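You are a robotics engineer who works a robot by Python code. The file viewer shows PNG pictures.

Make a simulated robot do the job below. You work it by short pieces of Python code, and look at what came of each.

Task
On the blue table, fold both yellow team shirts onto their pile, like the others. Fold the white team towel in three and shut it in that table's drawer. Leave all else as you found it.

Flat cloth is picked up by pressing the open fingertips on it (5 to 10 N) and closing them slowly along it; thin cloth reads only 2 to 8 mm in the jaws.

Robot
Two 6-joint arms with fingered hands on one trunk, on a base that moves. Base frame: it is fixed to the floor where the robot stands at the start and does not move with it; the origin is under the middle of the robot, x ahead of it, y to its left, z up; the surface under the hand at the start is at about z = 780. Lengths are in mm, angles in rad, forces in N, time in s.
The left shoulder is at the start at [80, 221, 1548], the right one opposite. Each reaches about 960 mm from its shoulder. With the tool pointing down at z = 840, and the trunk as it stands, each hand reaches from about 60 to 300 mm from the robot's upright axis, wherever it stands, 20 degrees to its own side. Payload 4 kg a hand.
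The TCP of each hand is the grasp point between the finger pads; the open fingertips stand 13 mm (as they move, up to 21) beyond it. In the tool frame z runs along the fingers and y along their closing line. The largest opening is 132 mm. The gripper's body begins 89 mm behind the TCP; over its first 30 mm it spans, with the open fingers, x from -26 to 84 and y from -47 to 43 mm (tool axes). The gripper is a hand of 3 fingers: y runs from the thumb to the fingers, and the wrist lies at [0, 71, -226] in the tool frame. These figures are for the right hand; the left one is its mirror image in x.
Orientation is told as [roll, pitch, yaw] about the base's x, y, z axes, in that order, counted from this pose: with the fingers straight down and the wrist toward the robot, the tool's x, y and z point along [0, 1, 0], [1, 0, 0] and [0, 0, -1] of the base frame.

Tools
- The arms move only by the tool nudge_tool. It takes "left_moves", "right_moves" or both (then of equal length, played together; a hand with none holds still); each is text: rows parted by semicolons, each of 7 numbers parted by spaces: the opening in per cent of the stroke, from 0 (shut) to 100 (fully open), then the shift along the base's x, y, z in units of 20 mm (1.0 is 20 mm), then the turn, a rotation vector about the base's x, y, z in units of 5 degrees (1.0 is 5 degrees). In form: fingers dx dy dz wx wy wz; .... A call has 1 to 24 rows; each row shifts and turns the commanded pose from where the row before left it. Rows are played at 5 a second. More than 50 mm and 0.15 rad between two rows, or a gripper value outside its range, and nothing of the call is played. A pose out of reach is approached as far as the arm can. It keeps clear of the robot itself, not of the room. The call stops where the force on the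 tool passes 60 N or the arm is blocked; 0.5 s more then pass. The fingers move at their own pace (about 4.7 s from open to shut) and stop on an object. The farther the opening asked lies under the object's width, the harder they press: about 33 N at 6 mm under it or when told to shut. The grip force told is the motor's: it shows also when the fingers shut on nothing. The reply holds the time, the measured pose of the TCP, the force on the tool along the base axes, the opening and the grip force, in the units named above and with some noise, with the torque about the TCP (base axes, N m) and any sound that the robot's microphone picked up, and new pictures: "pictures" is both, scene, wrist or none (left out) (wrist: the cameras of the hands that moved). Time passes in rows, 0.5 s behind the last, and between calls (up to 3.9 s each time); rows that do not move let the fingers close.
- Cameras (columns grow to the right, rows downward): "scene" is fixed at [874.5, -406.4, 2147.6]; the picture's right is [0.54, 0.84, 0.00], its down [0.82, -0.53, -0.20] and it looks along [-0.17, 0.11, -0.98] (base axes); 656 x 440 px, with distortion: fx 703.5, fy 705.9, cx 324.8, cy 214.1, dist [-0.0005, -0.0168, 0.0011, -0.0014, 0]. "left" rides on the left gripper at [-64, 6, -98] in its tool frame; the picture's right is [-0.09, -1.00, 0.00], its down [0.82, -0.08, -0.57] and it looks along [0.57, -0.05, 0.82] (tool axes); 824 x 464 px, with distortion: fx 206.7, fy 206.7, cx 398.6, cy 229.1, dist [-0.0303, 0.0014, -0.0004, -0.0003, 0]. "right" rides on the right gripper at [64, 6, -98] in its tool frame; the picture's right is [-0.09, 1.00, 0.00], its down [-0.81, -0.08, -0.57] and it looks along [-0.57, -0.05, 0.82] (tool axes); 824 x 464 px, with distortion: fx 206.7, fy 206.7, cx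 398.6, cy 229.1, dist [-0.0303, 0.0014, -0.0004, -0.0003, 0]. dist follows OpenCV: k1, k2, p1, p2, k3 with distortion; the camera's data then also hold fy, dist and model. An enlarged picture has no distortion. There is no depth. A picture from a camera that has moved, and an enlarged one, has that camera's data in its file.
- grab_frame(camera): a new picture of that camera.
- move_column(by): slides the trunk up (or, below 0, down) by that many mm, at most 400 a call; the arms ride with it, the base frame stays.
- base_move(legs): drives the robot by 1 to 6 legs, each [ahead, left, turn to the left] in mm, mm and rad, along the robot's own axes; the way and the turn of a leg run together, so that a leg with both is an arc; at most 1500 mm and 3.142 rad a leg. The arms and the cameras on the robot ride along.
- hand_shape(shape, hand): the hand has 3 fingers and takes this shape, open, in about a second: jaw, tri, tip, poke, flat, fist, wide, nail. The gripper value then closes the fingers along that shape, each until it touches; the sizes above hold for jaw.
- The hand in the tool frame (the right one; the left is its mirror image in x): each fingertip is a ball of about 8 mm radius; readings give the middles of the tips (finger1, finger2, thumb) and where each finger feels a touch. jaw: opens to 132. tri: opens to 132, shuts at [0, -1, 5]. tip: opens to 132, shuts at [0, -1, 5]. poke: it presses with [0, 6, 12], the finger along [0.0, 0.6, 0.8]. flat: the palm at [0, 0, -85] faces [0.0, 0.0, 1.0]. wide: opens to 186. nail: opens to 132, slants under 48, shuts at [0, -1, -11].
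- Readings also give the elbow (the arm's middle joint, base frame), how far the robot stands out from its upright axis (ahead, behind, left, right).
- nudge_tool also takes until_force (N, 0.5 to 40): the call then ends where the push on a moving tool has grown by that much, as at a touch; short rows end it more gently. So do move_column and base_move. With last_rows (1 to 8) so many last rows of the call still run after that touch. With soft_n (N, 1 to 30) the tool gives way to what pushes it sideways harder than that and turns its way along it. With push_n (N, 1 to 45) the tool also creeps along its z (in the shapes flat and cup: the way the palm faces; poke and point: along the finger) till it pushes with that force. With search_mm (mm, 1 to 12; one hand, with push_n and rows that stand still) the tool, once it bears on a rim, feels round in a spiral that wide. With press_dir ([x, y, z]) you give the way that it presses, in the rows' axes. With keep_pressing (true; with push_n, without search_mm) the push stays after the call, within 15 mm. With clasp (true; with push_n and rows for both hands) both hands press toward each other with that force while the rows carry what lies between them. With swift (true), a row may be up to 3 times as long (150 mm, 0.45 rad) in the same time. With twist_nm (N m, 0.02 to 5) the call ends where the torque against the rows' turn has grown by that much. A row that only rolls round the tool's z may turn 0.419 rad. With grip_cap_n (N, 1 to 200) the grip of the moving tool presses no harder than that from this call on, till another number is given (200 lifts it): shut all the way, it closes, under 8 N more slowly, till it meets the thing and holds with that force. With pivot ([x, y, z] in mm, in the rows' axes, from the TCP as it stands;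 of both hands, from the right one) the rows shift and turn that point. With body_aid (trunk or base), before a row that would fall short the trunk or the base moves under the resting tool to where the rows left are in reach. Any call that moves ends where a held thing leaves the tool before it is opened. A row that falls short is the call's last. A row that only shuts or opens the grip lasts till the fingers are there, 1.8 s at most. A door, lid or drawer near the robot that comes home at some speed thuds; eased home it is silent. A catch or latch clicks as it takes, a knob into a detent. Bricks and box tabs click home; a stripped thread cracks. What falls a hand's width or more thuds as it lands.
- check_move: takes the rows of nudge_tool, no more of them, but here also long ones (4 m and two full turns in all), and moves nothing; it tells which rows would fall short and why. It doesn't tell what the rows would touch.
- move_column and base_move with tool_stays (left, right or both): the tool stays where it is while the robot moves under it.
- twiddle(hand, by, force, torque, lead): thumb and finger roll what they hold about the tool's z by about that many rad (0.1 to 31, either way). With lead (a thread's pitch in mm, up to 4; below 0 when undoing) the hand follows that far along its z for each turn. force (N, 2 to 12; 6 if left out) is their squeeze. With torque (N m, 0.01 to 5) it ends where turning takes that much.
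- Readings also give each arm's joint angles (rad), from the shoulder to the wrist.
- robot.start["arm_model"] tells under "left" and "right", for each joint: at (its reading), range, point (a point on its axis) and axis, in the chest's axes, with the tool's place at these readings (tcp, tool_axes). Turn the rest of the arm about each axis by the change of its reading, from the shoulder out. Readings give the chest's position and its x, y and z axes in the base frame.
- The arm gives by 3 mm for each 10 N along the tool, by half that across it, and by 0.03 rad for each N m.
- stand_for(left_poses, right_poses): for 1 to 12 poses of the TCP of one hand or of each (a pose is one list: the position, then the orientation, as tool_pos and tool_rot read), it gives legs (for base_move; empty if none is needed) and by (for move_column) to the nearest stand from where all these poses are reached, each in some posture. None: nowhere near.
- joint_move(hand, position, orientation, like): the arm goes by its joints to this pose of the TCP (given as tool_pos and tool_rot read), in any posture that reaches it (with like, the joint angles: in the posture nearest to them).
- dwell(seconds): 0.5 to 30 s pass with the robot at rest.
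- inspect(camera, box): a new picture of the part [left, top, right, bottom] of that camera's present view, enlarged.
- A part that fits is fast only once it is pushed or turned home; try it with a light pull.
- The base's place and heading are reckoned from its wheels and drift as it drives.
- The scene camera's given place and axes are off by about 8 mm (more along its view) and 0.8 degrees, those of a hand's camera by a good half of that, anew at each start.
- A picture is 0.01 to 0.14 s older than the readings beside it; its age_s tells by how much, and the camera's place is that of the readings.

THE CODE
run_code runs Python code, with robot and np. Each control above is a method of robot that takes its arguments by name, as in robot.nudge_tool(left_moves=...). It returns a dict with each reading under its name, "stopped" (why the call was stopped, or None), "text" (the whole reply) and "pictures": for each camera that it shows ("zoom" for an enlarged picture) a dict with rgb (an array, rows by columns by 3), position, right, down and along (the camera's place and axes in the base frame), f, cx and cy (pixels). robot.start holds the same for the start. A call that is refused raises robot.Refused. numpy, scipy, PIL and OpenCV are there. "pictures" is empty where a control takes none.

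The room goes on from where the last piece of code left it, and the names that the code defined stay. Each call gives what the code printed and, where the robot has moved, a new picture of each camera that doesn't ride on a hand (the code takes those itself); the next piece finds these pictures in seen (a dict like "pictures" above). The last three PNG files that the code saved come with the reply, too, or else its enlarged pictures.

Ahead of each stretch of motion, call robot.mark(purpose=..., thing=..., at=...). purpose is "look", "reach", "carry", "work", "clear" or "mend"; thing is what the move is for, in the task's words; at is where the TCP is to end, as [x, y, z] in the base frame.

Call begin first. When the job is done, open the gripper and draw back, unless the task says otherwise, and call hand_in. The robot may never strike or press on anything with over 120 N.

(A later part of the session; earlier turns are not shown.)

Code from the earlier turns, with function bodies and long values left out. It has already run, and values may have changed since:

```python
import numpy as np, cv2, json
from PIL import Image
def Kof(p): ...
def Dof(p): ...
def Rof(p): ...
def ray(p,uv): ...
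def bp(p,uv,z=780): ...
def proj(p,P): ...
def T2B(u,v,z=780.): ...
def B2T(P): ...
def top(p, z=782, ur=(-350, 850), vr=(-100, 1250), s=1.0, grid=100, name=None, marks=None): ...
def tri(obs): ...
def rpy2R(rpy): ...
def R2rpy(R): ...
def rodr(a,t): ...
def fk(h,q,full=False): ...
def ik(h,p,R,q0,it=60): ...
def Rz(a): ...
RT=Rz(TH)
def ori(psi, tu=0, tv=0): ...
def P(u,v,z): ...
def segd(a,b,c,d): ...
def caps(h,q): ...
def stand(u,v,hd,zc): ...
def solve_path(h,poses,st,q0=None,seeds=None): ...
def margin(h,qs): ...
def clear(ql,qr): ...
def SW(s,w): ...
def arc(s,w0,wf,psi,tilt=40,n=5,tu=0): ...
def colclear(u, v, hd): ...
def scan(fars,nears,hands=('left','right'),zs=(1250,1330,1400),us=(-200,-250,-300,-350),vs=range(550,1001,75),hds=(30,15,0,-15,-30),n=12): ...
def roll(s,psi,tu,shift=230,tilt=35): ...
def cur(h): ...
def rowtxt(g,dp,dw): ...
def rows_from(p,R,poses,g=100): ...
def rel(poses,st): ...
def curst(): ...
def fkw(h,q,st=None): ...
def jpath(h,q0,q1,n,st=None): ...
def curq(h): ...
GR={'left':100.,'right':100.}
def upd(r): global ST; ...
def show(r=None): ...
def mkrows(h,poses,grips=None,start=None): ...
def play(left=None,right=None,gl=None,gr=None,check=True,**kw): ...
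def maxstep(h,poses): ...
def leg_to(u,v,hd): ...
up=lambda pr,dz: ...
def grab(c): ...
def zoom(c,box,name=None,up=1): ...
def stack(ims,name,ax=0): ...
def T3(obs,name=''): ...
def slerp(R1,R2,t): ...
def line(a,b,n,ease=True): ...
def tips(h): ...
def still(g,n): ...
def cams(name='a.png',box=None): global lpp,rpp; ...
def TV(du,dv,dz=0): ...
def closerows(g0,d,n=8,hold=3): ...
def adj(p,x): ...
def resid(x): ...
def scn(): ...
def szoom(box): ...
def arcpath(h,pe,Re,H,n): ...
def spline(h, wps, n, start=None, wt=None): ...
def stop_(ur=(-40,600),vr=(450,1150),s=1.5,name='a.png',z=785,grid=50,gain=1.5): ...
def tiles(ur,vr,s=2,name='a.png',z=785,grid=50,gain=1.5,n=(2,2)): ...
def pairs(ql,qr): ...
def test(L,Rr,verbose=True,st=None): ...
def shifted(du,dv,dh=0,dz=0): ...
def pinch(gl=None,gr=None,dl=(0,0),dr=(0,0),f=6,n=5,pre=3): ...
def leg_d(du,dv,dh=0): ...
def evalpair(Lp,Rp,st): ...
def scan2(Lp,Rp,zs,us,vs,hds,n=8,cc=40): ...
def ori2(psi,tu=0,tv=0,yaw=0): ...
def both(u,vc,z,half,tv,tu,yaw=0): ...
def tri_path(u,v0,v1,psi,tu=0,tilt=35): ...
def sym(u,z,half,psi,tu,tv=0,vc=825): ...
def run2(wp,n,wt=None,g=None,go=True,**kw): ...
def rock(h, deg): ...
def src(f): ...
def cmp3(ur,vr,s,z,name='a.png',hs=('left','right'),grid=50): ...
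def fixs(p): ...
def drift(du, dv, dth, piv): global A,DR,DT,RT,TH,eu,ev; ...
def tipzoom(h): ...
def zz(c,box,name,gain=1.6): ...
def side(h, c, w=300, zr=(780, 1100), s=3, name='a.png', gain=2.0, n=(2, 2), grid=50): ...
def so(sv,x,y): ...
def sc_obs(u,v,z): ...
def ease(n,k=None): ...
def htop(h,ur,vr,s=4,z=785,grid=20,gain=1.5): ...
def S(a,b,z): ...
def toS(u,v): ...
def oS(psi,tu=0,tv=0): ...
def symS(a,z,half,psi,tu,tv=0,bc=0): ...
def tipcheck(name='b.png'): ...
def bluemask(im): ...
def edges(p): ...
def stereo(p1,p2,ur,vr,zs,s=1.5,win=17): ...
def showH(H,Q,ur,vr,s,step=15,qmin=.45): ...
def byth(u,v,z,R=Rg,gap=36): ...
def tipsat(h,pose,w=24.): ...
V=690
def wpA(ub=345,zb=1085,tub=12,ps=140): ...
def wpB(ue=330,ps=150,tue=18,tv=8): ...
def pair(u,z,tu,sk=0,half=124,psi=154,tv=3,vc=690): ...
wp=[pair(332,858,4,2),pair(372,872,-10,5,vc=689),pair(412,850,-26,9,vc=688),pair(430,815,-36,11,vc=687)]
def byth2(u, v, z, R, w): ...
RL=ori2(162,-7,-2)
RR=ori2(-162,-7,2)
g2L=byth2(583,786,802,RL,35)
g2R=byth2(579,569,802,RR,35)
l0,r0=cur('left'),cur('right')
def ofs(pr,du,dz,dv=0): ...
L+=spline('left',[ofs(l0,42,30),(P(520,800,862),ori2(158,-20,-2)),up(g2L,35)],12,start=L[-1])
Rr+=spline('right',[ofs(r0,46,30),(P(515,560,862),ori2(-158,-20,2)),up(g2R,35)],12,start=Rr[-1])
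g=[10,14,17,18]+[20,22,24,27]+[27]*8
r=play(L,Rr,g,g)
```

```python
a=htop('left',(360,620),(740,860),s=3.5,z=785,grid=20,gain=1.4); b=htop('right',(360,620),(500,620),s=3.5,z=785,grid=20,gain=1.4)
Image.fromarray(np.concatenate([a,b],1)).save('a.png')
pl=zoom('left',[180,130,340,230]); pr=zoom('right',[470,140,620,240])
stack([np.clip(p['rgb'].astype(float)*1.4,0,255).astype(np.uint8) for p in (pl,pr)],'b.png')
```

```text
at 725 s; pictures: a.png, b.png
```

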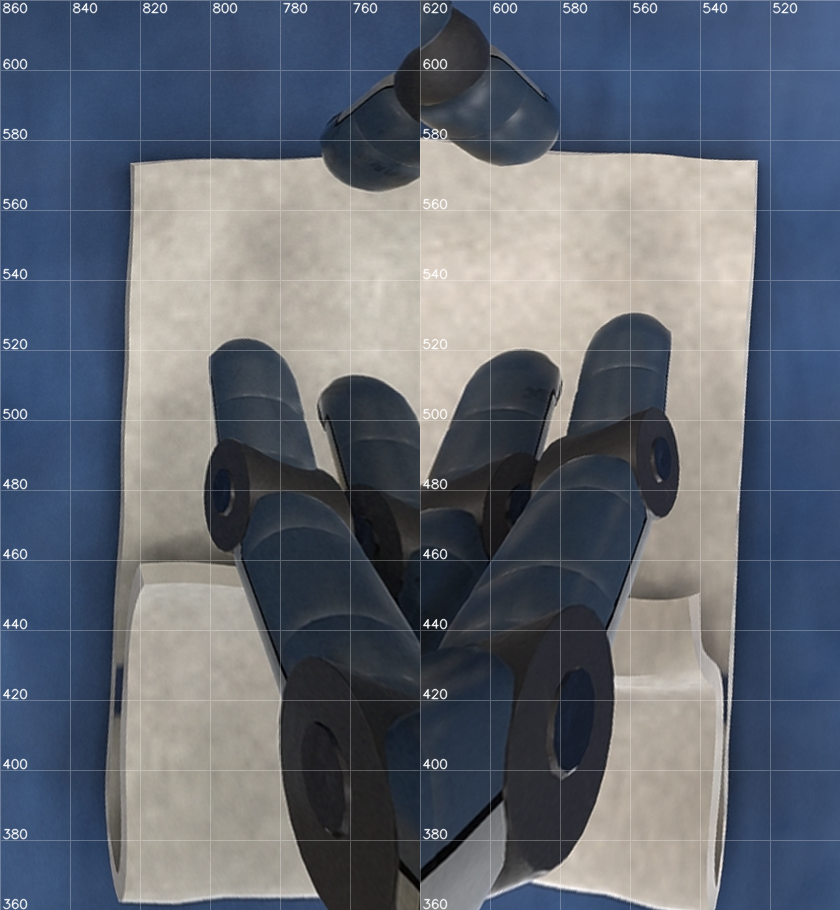

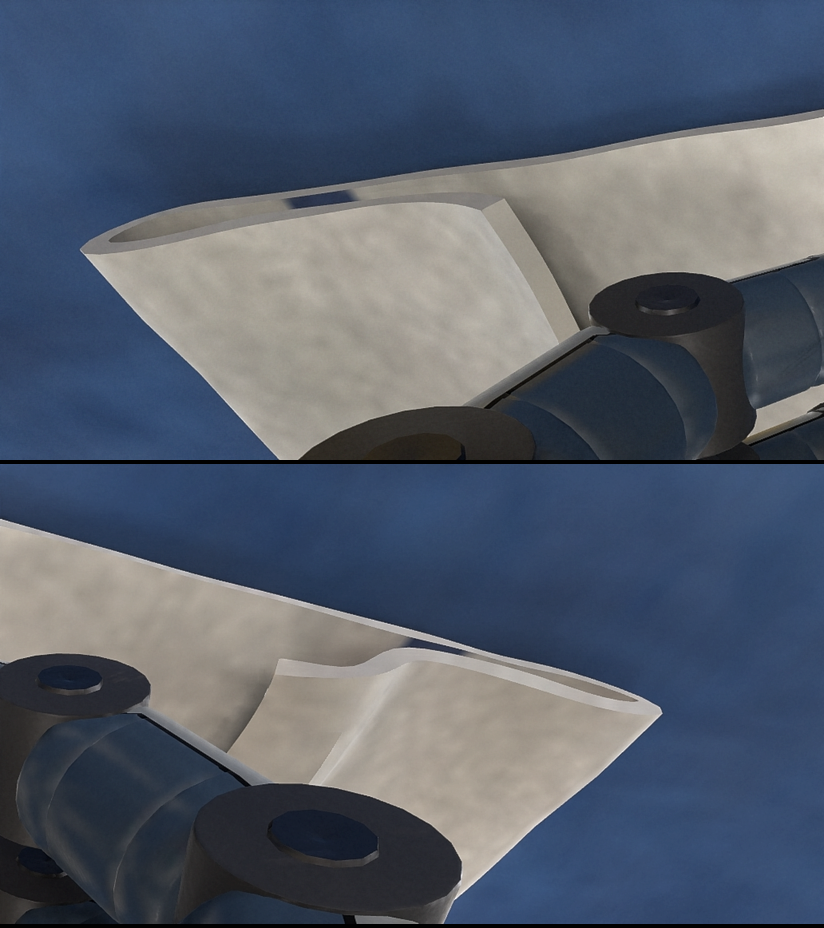

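```python
RL=ori2(158,-4.3,1.7); RR=ori2(-158,-4.3,-1.7)
g2L=byth2(582.5,784,801,RL,35); g2R=byth2(583.5,568,801,RR,35)
print([B2T(x).round(1) for x in tipsat('left',g2L,35)],[B2T(x).round(1) for x in tipsat('right',g2R,35)])
robot.mark(purpose='reach',thing='white team towel',at=[float(x) for x in g2L[0]])
r=run2([(g2L,g2R)],4,g=27)
r=upd(robot.nudge_tool(left_moves=still(27,3),right_moves=still(27,3),push_n=10)); show(r)
print(tips('left').round(1),tips('right').round(1))
cams('a.png',[300,110,520,290])
```

```text
[array([538.6, 814.7, 798.1]), array([529.6, 792.5, 798.1]), array([582.2, 784.1, 794.9])] [array([539.6, 537.3, 798.1]), array([530.6, 559.5, 798.1]), array([583.2, 567.9, 794.9])]
err 0.2 0.2 clear 119 128 margins [1.69 1.56 1.24 2.72 0.83 0.01] [1.73 1.56 1.22 2.69 0.81 0.06]
left T [558.3 793.7 801.2] z [-0.08  0.03 -1.  ] y [-0.93  0.37  0.08] F [0.2, 1.1, 0.2] w 35.5 ff 0.1 q [-0.18  0.4   0.    1.3   0.13 -1.09  2.92]
right T [558.4 558.6 801.1] z [-0.08 -0.02 -1.  ] y [-0.93 -0.37  0.08] F [-0.2, -1.1, 1.0] w 34.7 ff 0.2 q [-0.14  0.39  0.    1.31  0.17 -1.1   2.87]
robot [ -90.  687. 1357.] -0.4 t 726.5 stopped None
   left joints allow a turn about the tool's z of [1.92, 0.0]
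   right joints allow a turn about the tool's z of [0.0, -1.92]
   stops so far 1
left T [559.2 793.6 796. ] z [-0.06  0.02 -1.  ] y [-0.93  0.37  0.07] F [-0.3, 0.6, 13.1] w 36.2 ff 0.0 q [-0.18  0.4   0.    1.28  0.13 -1.06  2.92]
right T [558.9 558.2 796. ] z [-0.07 -0.02 -1.  ] y [-0.93 -0.37  0.07] F [-0.9, 0.3, 9.2] w 35.8 ff 0.0 q [-0.14  0.4   0.    1.29  0.17 -1.08  2.86]
robot [ -90.  687. 1357.] -0.4 t 727.8 stopped None
   left_mean force [0.15, 0.45, 6.43]
   left_touch [None, None, [-0.6, -28.4, 13.2]]
   right_mean force [-0.32, -0.23, 5.29]
   right_touch [None, None, [1.1, -27.8, 13.7]]
   left joints allow a turn about the tool's z of [1.92, 0.0]
   right joints allow a turn about the tool's z of [0.0, -1.92]
   stops so far 1
[[539.9 813.9 793.1]
 [530.8 792.1 792.7]
 [583.1 784.  790.9]] [[539.2 537.9 792.4]
 [529.8 559.3 792.7]
 [583.1 567.8 790.6]]
at 728 s; pictures: scene, a.png
```

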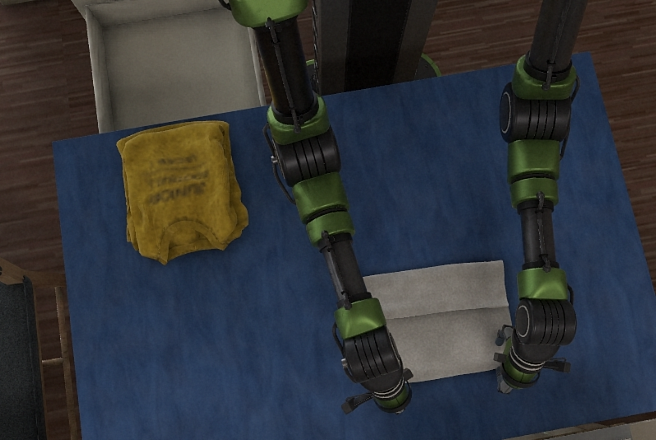

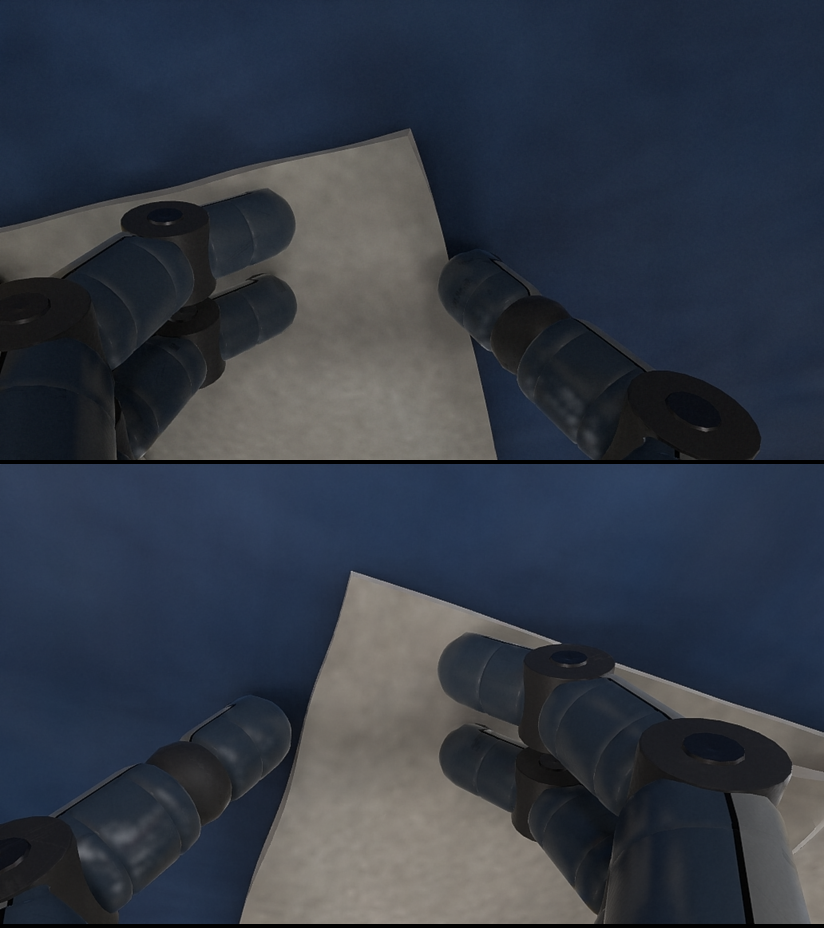

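```python
r=upd(robot.nudge_tool(left_moves=closerows(27,TV(13,-3,-2),6,3),right_moves=closerows(27,TV(13,3,-2),6,3),push_n=10)); GR['left']=GR['right']=0; show(r)
cams('a.png',[300,110,520,290])
```

```text
left T [570.  790.8 792.3] z [-0.07  0.03 -1.  ] y [-0.93  0.37  0.08] F [-2.7, 3.1, 11.2] w 16.0 ff 32.6 q [-0.18  0.44  0.    1.2   0.13 -1.04  2.92]
right T [571.1 560.8 792.6] z [-0.07 -0.02 -1.  ] y [-0.93 -0.37  0.08] F [-2.8, -0.3, 10.3] w 13.9 ff 33.3 q [-0.14  0.44  0.    1.21  0.17 -1.05  2.86]
robot [ -90.  687. 1357.] -0.4 t 729.8 stopped None
   left_mean force [-2.78, 2.89, 11.64]
   right_mean force [-2.89, 0.15, 11.26]
   left joints allow a turn about the tool's z of [1.571, 0.0]
   right joints allow a turn about the tool's z of [0.0, -1.571]
   stops so far 1
at 730 s; pictures: scene, a.png
```

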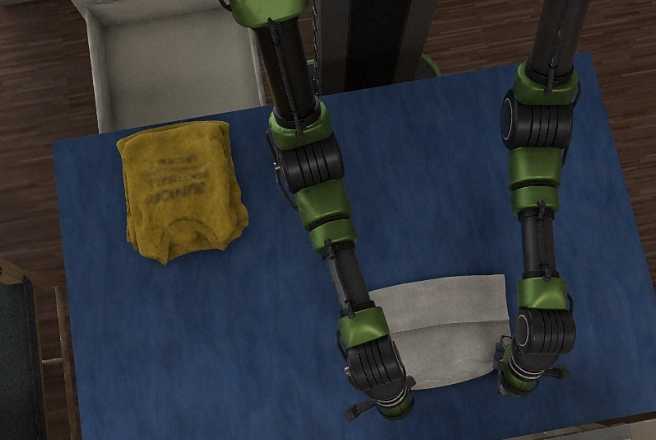

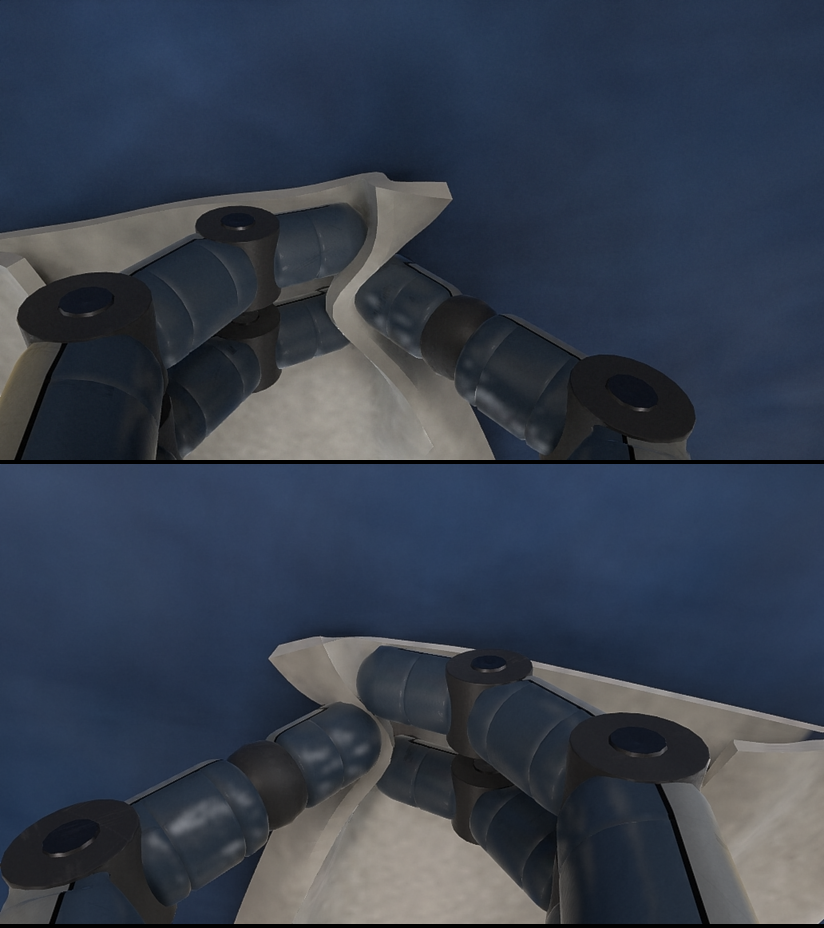

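```python
im=tiles((330,650),(480,880),s=2.2,name='b.png',z=788,grid=50,gain=1.4)
a=htop('left',(360,620),(740,860),s=3.5,z=790,grid=20,gain=1.4); b=htop('right',(360,620),(500,620),s=3.5,z=790,grid=20,gain=1.4)
Image.fromarray(np.concatenate([a,b],1)).save('a.png')
```

```text
at 730 s; pictures: b.png, a.png
```

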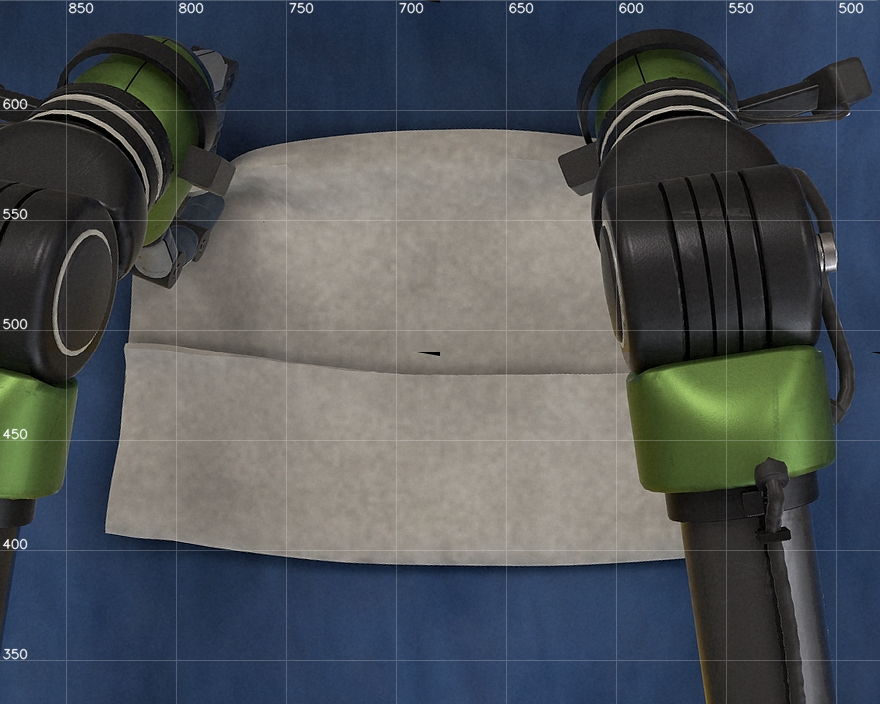

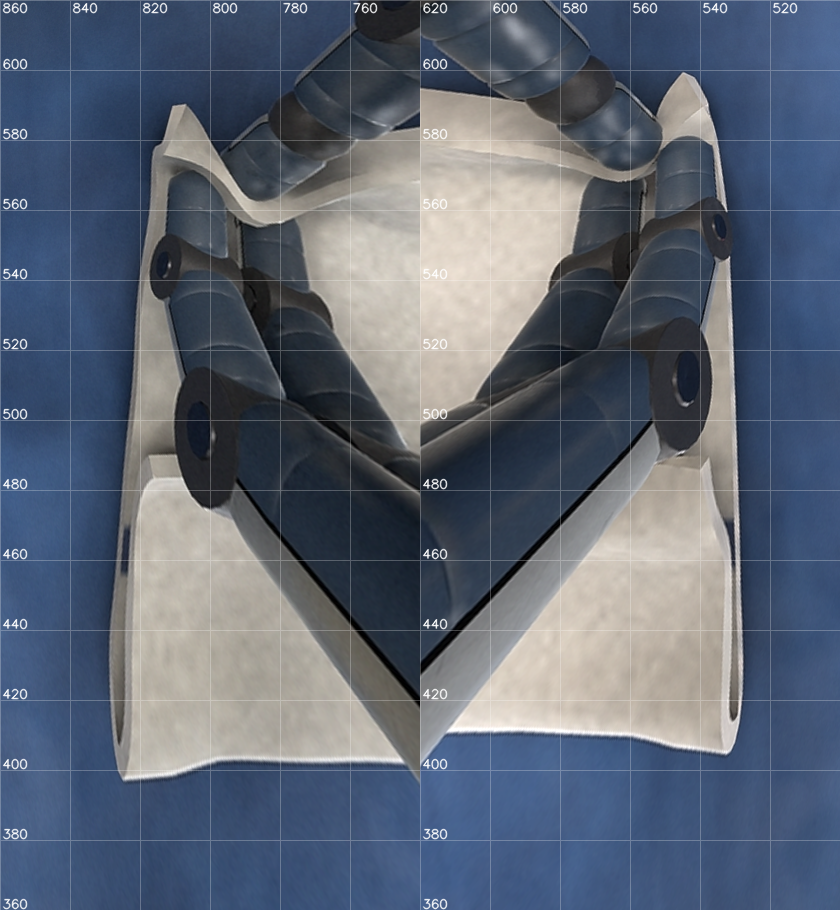

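```python
kw=dict(half=117.5,tv=0)
wp=[pair(563,826,0,psi=157,vc=676,**kw),pair(538,857,8,psi=156,vc=676.5,**kw),pair(502,867,18,psi=155,vc=677,**kw),pair(472,851,28,1,psi=155,vc=677.5,**kw),pair(458,825,34,2,psi=155,vc=678,**kw)]
robot.mark(purpose='work',thing='white team towel',at=[float(x) for x in wp[-1][0][0]])
r=run2(wp,18,g=0)
im=tiles((330,600),(480,880),s=2.2,name='b.png',z=795,grid=50,gain=1.4)
cams('a.png',[260,100,560,320])
```

```text
err 0.4 0.4 clear 116 40 margins [1.59 0.95 0.65 2.7  0.92 0.09] [1.66 0.93 0.64 2.66 0.91 0.15]
left T [458.8 795.8 820.1] z [ 0.56  0.   -0.83] y [-0.75  0.42 -0.5 ] F [1.1, -0.1, 1.3] w 13.0 ff 32.9 q [-0.28 -0.22  0.    1.87 -0.   -0.4   2.89]
right T [456.9 560.7 820.2] z [ 0.56 -0.01 -0.83] y [-0.75 -0.42 -0.5 ] F [0.2, 1.6, 0.3] w 10.8 ff 33.1 q [-0.22 -0.23  0.    1.88  0.18 -0.4   2.7 ]
robot [ -90.  687. 1357.] -0.4 t 734.1 stopped None
   left joints allow a turn about the tool's z of [0.0, 0.0]
   right joints allow a turn about the tool's z of [0.0, -5.934]
   stops so far 1
at 734 s; pictures: scene, b.png, a.png
```

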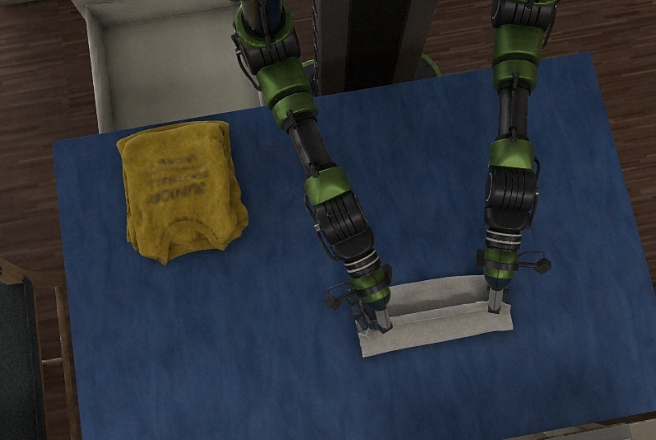

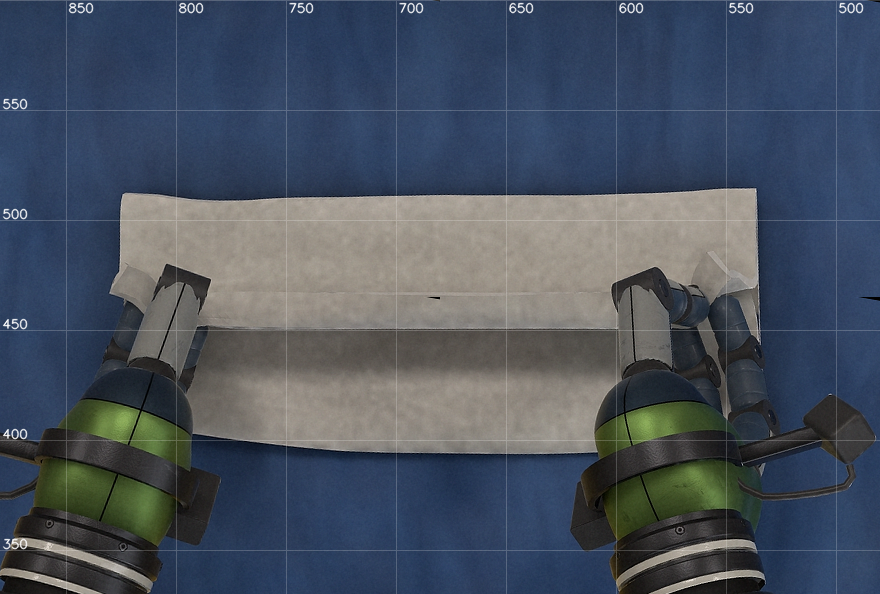

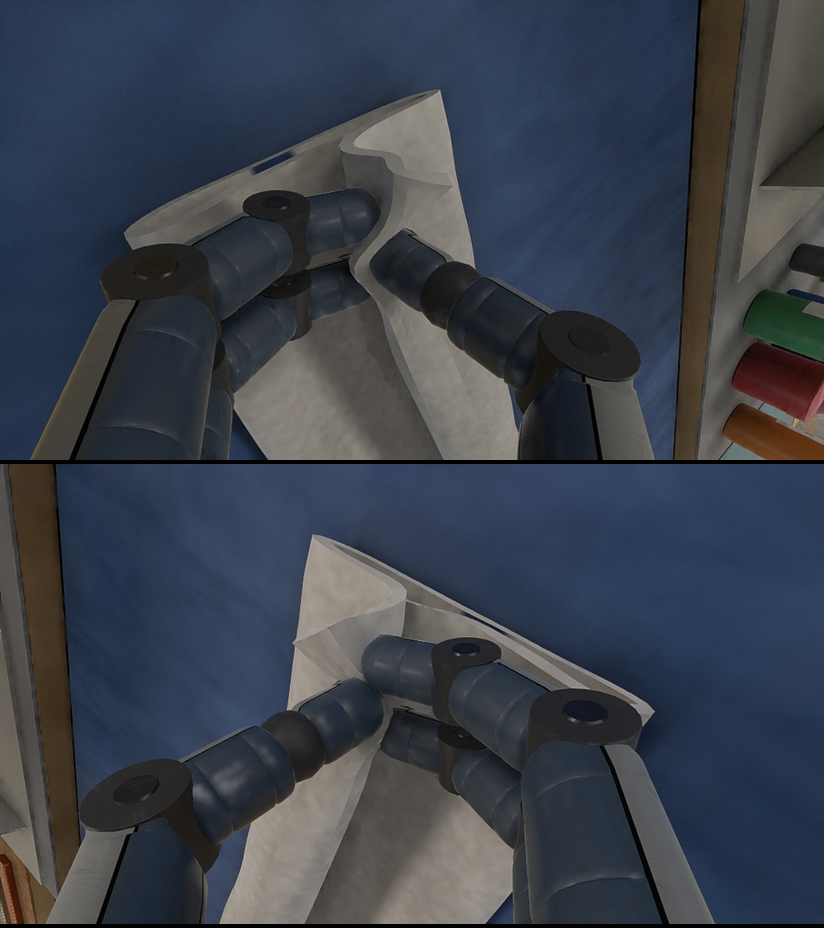

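```python
wp=[pair(430,823,36,6,psi=154,vc=678.5,half=118,tv=0)]
r=run2(wp,6,g=0)
im=tiles((330,600),(480,880),s=2.2,name='b.png',z=795,grid=50,gain=1.4)
cams('a.png',[260,80,560,300])
```

```text
err 0.1 0.1 clear 124 41 margins [1.56 0.87 0.65 2.83 1.61 0.09] [1.63 0.84 0.63 2.66 1.61 0.32]
left T [433.6 795.7 822.5] z [ 0.59 -0.01 -0.81] y [-0.72  0.44 -0.53] F [1.0, -0.9, 1.2] w 13.0 ff 32.9 q [-0.3  -0.3   0.    1.92 -0.   -0.34  2.88]
right T [427.2 560.  822.8] z [ 0.59  0.   -0.81] y [-0.72 -0.44 -0.53] F [1.3, 2.9, -0.2] w 10.8 ff 32.6 q [-0.24 -0.32  0.    1.94  0.2  -0.33  2.66]
robot [ -90.  687. 1357.] -0.4 t 735.8 stopped None
   left joints allow a turn about the tool's z of [0.0, 0.0]
   right joints allow a turn about the tool's z of [0.0, 0.0]
   stops so far 1
at 736 s; pictures: scene, b.png, a.png
```

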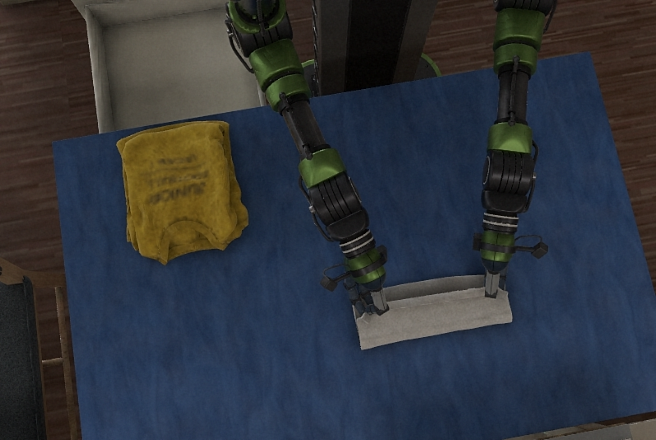

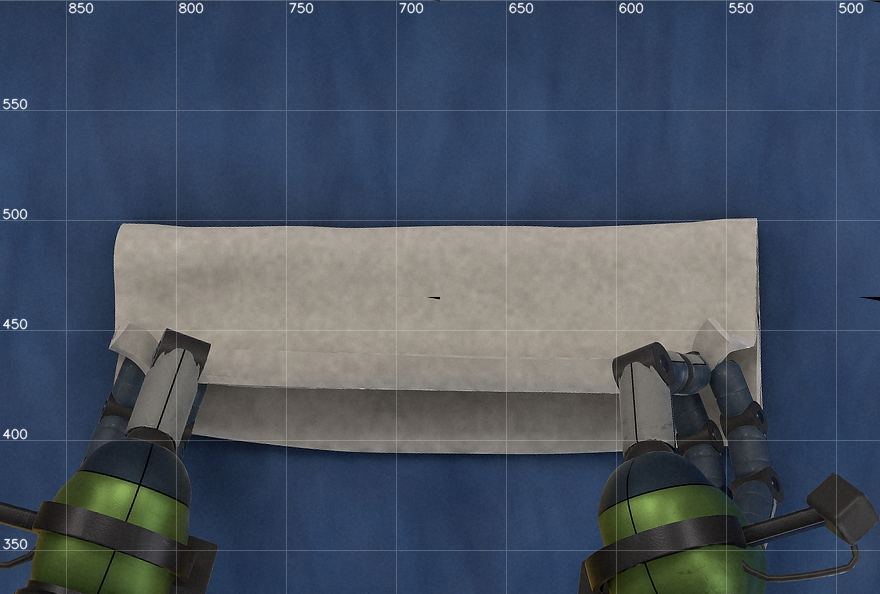

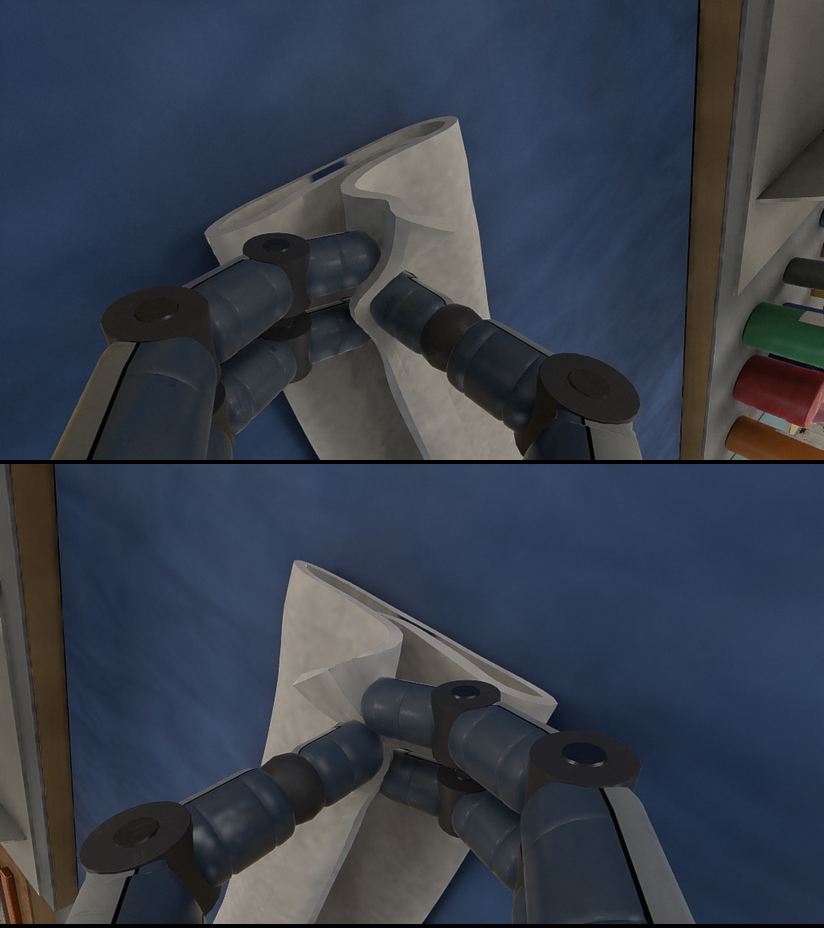

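```python
st=curst()
for half in (70,80,90):
    for psi,tv in ((150,0),(150,6),(155,6),(160,8),(160,14)):
        pp=sym(412,805,half,psi,10,tv,vc=682); e=evalpair([pp[0]],[pp[1]],st)
        print(half,psi,tv,None if e is None else (e[:3],e[3][0,-1].round(2),e[4][0,-1].round(2)))
print(robot.start['text'][:1500])
```

```text
70 150 0 ((30, 42, np.float64(0.07)), np.float64(2.93), np.float64(2.87))
70 150 6 ((53, 42, np.float64(0.15)), np.float64(2.85), np.float64(2.79))
70 155 6 ((53, 42, np.float64(0.02)), np.float64(2.98), np.float64(2.92))
70 160 8 None
70 160 14 ((80, 41, np.float64(0.01)), np.float64(2.99), np.float64(2.93))
80 150 0 ((50, 42, np.float64(0.1)), np.float64(2.9), np.float64(2.84))
80 150 6 ((73, 41, np.float64(0.19)), np.float64(2.81), np.float64(2.75))
80 155 6 ((73, 41, np.float64(0.06)), np.float64(2.95), np.float64(2.88))
80 160 8 None
80 160 14 ((100, 40, np.float64(0.05)), np.float64(2.95), np.float64(2.89))
90 150 0 ((70, 42, np.float64(0.13)), np.float64(2.87), np.float64(2.81))
90 150 6 ((93, 41, np.float64(0.22)), np.float64(2.78), np.float64(2.72))
90 155 6 ((93, 41, np.float64(0.09)), np.float64(2.91), np.float64(2.85))
90 160 8 None
90 160 14 ((120, 40, np.float64(0.09)), np.float64(2.92), np.float64(2.85))
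t: 0.0
left_tool_pos: [601.5, 220.2, 908.3]
left_tool_rot: [0.002, 0.002, 0.0]
left_force: [0.0, 0.0, 0.0]
left_torque: [0.0, 0.0, 0.0]
left_gripper_width: 131.9
left_finger_force: 0.0
left_shape: jaw
left_fingertips: [[-11.9, 73.5, 5.3], [12.9, 74.0, 5.4], [0.6, -75.2, 4.8]]
left_joint angles: [0.0, 0.778, 0.0, 0.382, 0.0, -1.857, 0.0]
left_elbow: [370.0, 221.0, 1307.0]
right_tool_pos: [504.0, -457.3, 908.8]
right_tool_rot: [0.0, 0.0, 0.0]
right_force: [0.0, 0.0, 0.0]
right_torque: [0.0, 0.0, 0.0]
right_gripper_width: 131.9
right_finger_force: 0.1
right_shape: jaw
right_fingertips: [[12.3, 74.0, 5.1], [-11.6, 74.3, 4.4], [-0.1, -75.3, 3.1]]
right_joint angles: [0.449, 0.51, 0.0, 0.869, -0.311, -2.005, -0.487]
right_elbow: [275.0, -314.0, 1239.0]
trunk travel left (down, up): [-800.0, 40.0]
robot x, y, heading: [-0.5, -0.6, -0.005]
stands out: [730.0, 290.0, 290.0, 510.0]
chest position: [5.1, -1.0, 1547.6]
chest axes: [[1.0, 0.0, -0.0033], [0.0, 1.0, 0.0006], [0.0033, -0.0006, 1.0]]
at 736 s; pictures: none, as the robot has not moved
```

```python
l0,r0=cur('left'),cur('right')
hov=sym(410,858,80,153,10,5,vc=682)
robot.mark(purpose='clear',thing='white team towel',at=[float(x) for x in hov[0][0]])
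L=[ofs(l0,-2,0),ofs(l0,-4,0),ofs(l0,-6,0),ofs(l0,-8,1)]; Rr=[ofs(r0,-2,0),ofs(r0,-4,0),ofs(r0,-6,0),ofs(r0,-8,1)]
L+=spline('left',[(ofs(l0,-33,36)[0],ori2(152,30,-2)),hov[0]],12,start=L[-1])
Rr+=spline('right',[(ofs(r0,-30,36)[0],ori2(-152,30,2)),hov[1]],12,start=Rr[-1])
print(test(L,Rr),maxstep('left',L))
g=[12,15,18,19]+[19,19,20,22,24,26,28,30]+[30]*4
r=play(L,Rr,g,g); show(r)
im=tiles((330,600),(480,880),s=2.2,name='b.png',z=795,grid=50,gain=1.4)
cams('a.png',[230,60,590,320])
```

```text
err 0.3 0.3 clear 69 39 margins [1.56 0.82 0.46 2.7  0.95 0.06] [1.62 0.8  0.44 2.6  0.95 0.11]
(np.float64(0.2599863179010773), np.float64(0.33550201797911317), np.float64(69.19780997555375), np.float64(39.408907879464294)) (np.float64(11.248072085214872), np.float64(0.06095032141553895))
left T [409.4 762.8 858.7] z [ 0.18 -0.08 -0.98] y [-0.87  0.45 -0.19] F [0.5, 0.3, -0.1] w 38.9 ff 0.0 q [-0.3  -0.11  0.    2.05  0.14 -1.05  2.95]
right T [409.4 602.2 858. ] z [ 0.17  0.09 -0.98] y [-0.87 -0.45 -0.19] F [0.3, -0.2, 0.1] w 39.1 ff 0.1 q [-0.26 -0.11  0.    2.05  0.2  -1.06  2.9 ]
robot [ -90.  687. 1357.] -0.4 t 739.5 stopped None
   left joints allow a turn about the tool's z of [1.745, 0.0]
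   right joints allow a turn about the tool's z of [0.0, -1.571]
   stops so far 1
at 740 s; pictures: scene, b.png, a.png
```

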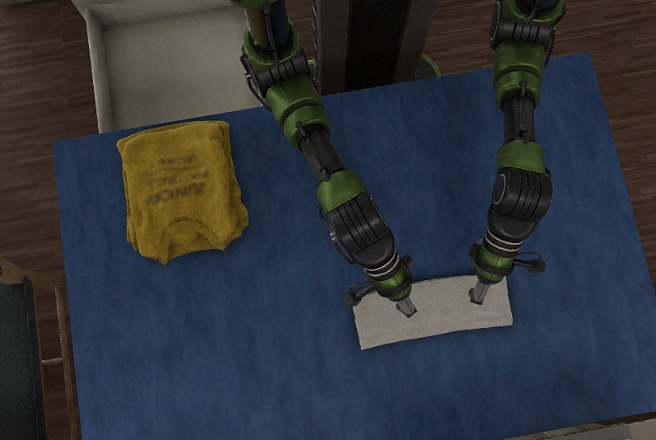

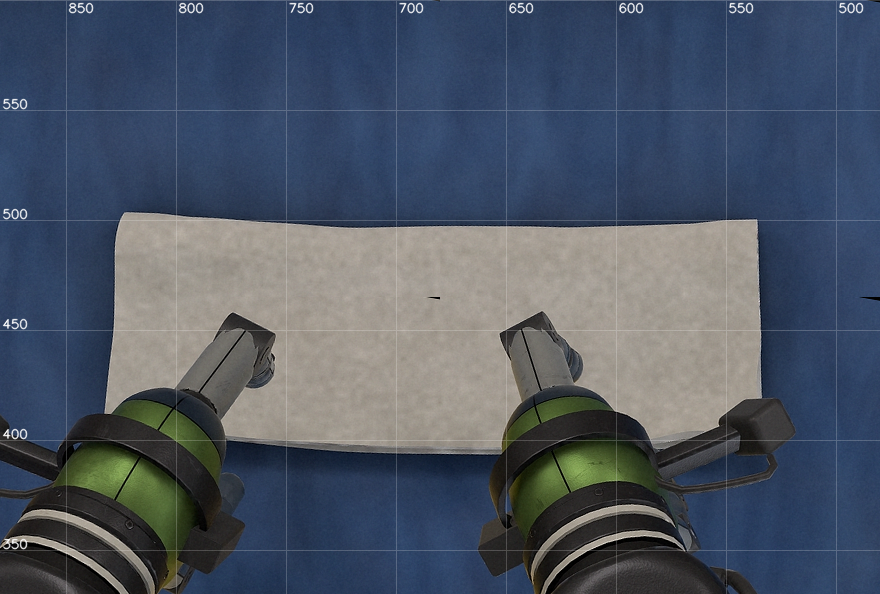

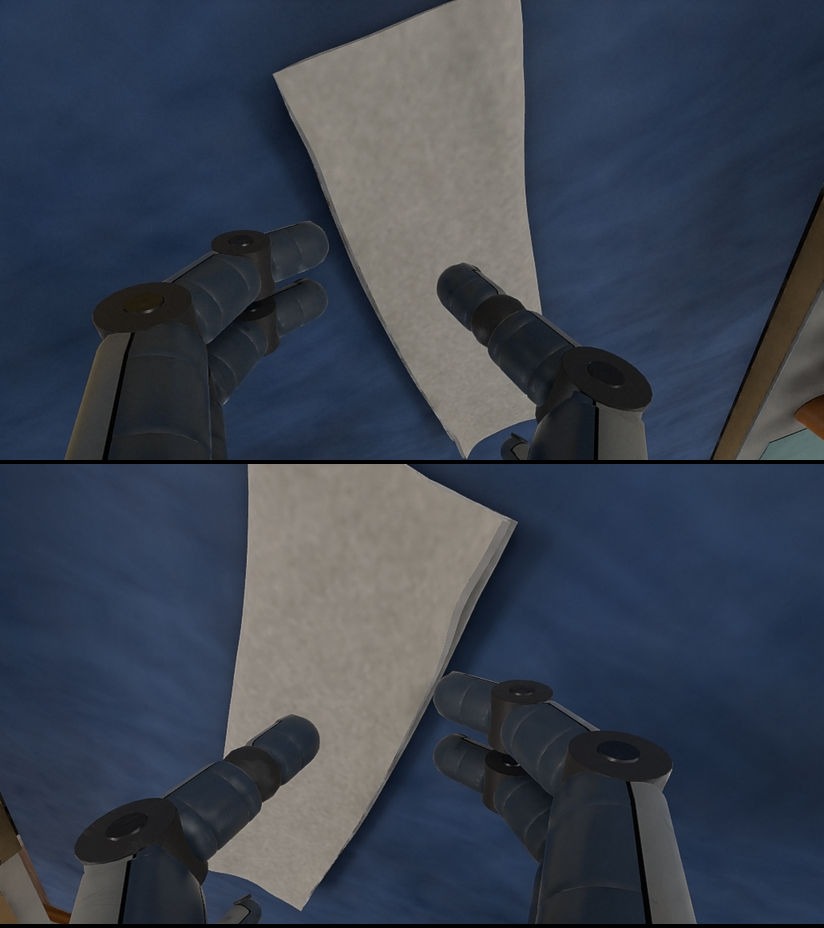

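```python
a=htop('left',(360,520),(720,850),s=3.5,z=790,grid=10,gain=1.4); b=htop('right',(360,520),(520,650),s=3.5,z=790,grid=10,gain=1.4)
Image.fromarray(np.concatenate([a,b],1)).save('a.png')
im=tiles((-420,60),(0,560),s=1.6,name='b.png',z=690,grid=50,gain=1.4)
im=tiles((-420,60),(0,560),s=1.6,name='c.png',z=595,grid=50,gain=1.4)
```

```text
at 740 s; pictures: a.png, b.png, c.png
```

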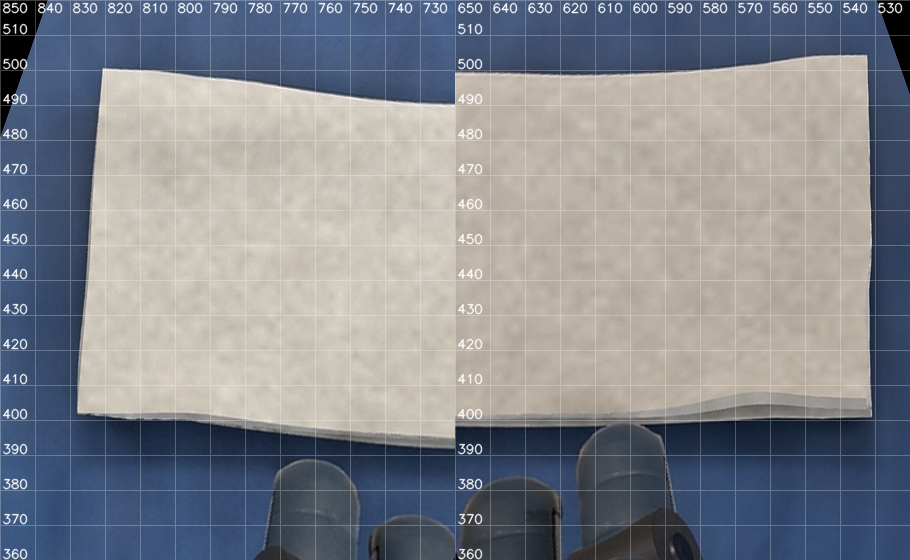

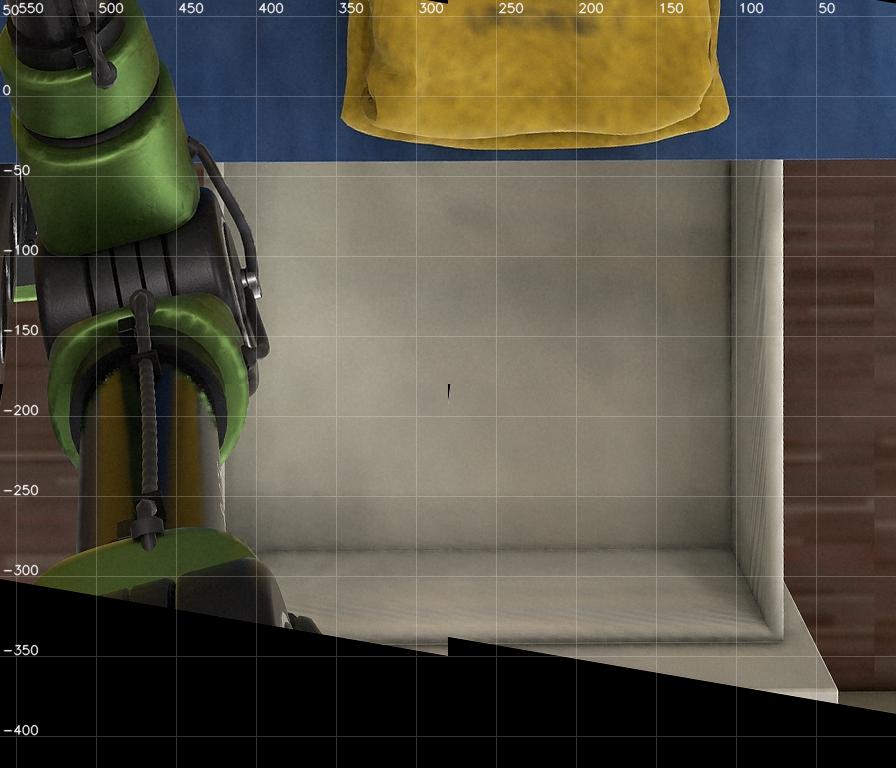

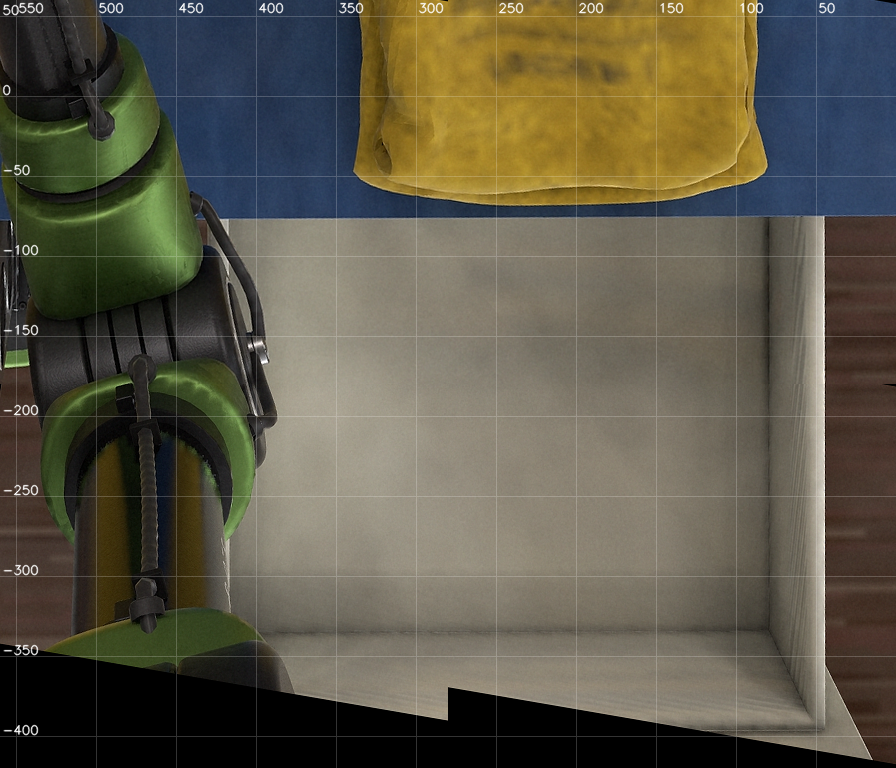

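```python
BOX={'table':(-7,710,0,1110,690,782),'pile':(12,295,125,385,782,872),'wallR':(-345,0,68,80,580,690),'wallL':(-345,0,420,434,580,690),
     'front':(-350,-335,68,434,580,690),'panel':(-373,-349,26,490,570,724),'floor':(-345,100,68,434,575,595)}
def bdist(Pt,b):
    d=np.maximum(0,np.maximum(np.array(b[0::2])-Pt,Pt-np.array(b[1::2]))); return np.linalg.norm(d,axis=-1)
def handpts(h,w=15):
    m=1 if h=='right' else -1; pts=[]
    for x in (50,84):
        for y in (-12,24):
            for z in (-119,-85): pts.append([m*x,y,z,0])
    for x in (-26,26):
        for y in (-47,43):
            for z in (-138,-89): pts.append([m*x,y,z,0])
    for x in (-12,12): pts+= [[x,8+w/2,5,8],[x,32+w/2*.9,-28,11],[x,40+w/4,-60,11]]
    pts+=[[0,-9-w/2,4,8],[0,-34-w/2*.9,-28,11],[0,-40-w/4,-60,11]]
    return np.array(pts,float)
def roomclear(h,pose,q,st,w=15,boxes=None,skip=()):
    boxes=boxes or BOX; p,R=pose; hp=handpts(h,w); X=[p+hp[:,:3]@R.T]; rad=[hp[:,3]]
    c,Rc=st
    for a,b,r_ in caps(h,q)[:3]:
        ts=np.linspace(0,1 if r_!=55 else .65,8)[:,None]; X.append(c+(a+(b-a)*ts)@Rc.T); rad.append(np.full(8,r_))
    X=np.array([B2T(x) for x in np.concatenate(X)]); rad=np.concatenate(rad)
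    return {k:round(float((bdist(X,b)-rad).min())) for k,b in boxes.items() if k not in skip}
def dpair(v,z,tu,uc=-171,ol=82,or_=90,psl=148,psr=148,tvl=-3,tvr=0):
    return (P(uc+ol,v,z),ori2(psl,tu,-tvl,-90)),(P(uc-or_,v,z),ori2(-psr,tu,tvr,-90))
for ur in (-190,-230,-270):
  for vr in (740,780):
    st=stand(ur,vr,-90,1357)
    print('stand',ur,vr,round(colclear(ur,vr,-90)))
    for nm,pp in (('high',dpair(220,1020,15)),('pass',dpair(220,690,8)),('end',dpair(290,632,28))):
        e=evalpair([pp[0]],[pp[1]],st)
        if e is None: print('  ',nm,None); continue
        a=roomclear('left',pp[0],e[3][0],st,25);b=roomclear('right',pp[1],e[4][0],st,25)
        print('  ',nm,e[:3],e[3][0,-1].round(2),e[4][0,-1].round(2),{k:v for k,v in a.items() if v<60},{k:v for k,v in b.items() if v<60})
```

```text
stand -190 740 60
   high (56, 59, np.float64(0.03)) 2.84 2.9 {} {}
   pass (56, 46, np.float64(0.26)) 2.71 2.75 {'table': 3, 'pile': 22} {'front': 36, 'panel': 44}
   end (56, 39, np.float64(0.89)) 1.15 1.43 {'table': 3, 'pile': 36, 'wallL': 22, 'floor': 13} {'wallL': 22, 'front': 27, 'panel': 4, 'floor': 13}
stand -190 780 60
   high (56, 75, np.float64(0.13)) 2.82 2.87 {} {}
   pass (56, 57, np.float64(0.31)) 2.66 2.69 {'table': 3, 'pile': 22} {'front': 36, 'panel': 44}
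   end (56, 40, np.float64(0.11)) -2.9 1.33 {'table': 3, 'pile': 35, 'wallL': 22, 'floor': 13} {'wallL': 21, 'front': 27, 'panel': 4, 'floor': 13}
stand -230 740 100
   high (56, 53, np.float64(0.0)) 2.77 2.97 {} {}
   pass (56, 44, np.float64(0.1)) 2.54 2.91 {'table': 3, 'pile': 22} {'front': 36, 'panel': 44}
   end (56, 34, np.float64(0.86)) 1.27 1.36 {'table': 3, 'pile': 36, 'wallL': 22, 'floor': 13} {'wallL': 21, 'front': 27, 'panel': 4, 'floor': 13}
stand -230 780 100
   high (56, 69, np.float64(0.07)) 2.75 2.94 {} {}
   pass (56, 55, np.float64(0.16)) 2.51 2.84 {'table': 3, 'pile': 22} {'front': 36, 'panel': 44}
   end (56, 36, np.float64(0.95)) 1.4 1.32 {'table': 3, 'pile': 36, 'wallL': 22, 'floor': 13} {'wallL': 22, 'front': 27, 'panel': 4, 'floor': 13}
stand -270 740 140
   high None
   pass None
   end (56, 25, np.float64(0.85)) 1.19 1.36 {'table': 3, 'pile': 36, 'wallL': 22, 'floor': 13} {'wallL': 22, 'front': 27, 'panel': 4, 'floor': 13}
stand -270 780 140
   high (56, 63, np.float64(0.0)) 2.68 3.0 {} {}
   pass (56, 52, np.float64(0.02)) 2.37 2.98 {'table': 3, 'pile': 22} {'front': 36, 'panel': 44}
   end (56, 30, np.float64(0.88)) 1.26 1.35 {'table': 3, 'pile': 36, 'wallL': 22, 'floor': 13} {'wallL': 22, 'front': 27, 'panel': 4, 'floor': 13}
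at 740 s; pictures: none, as the robot has not moved
```

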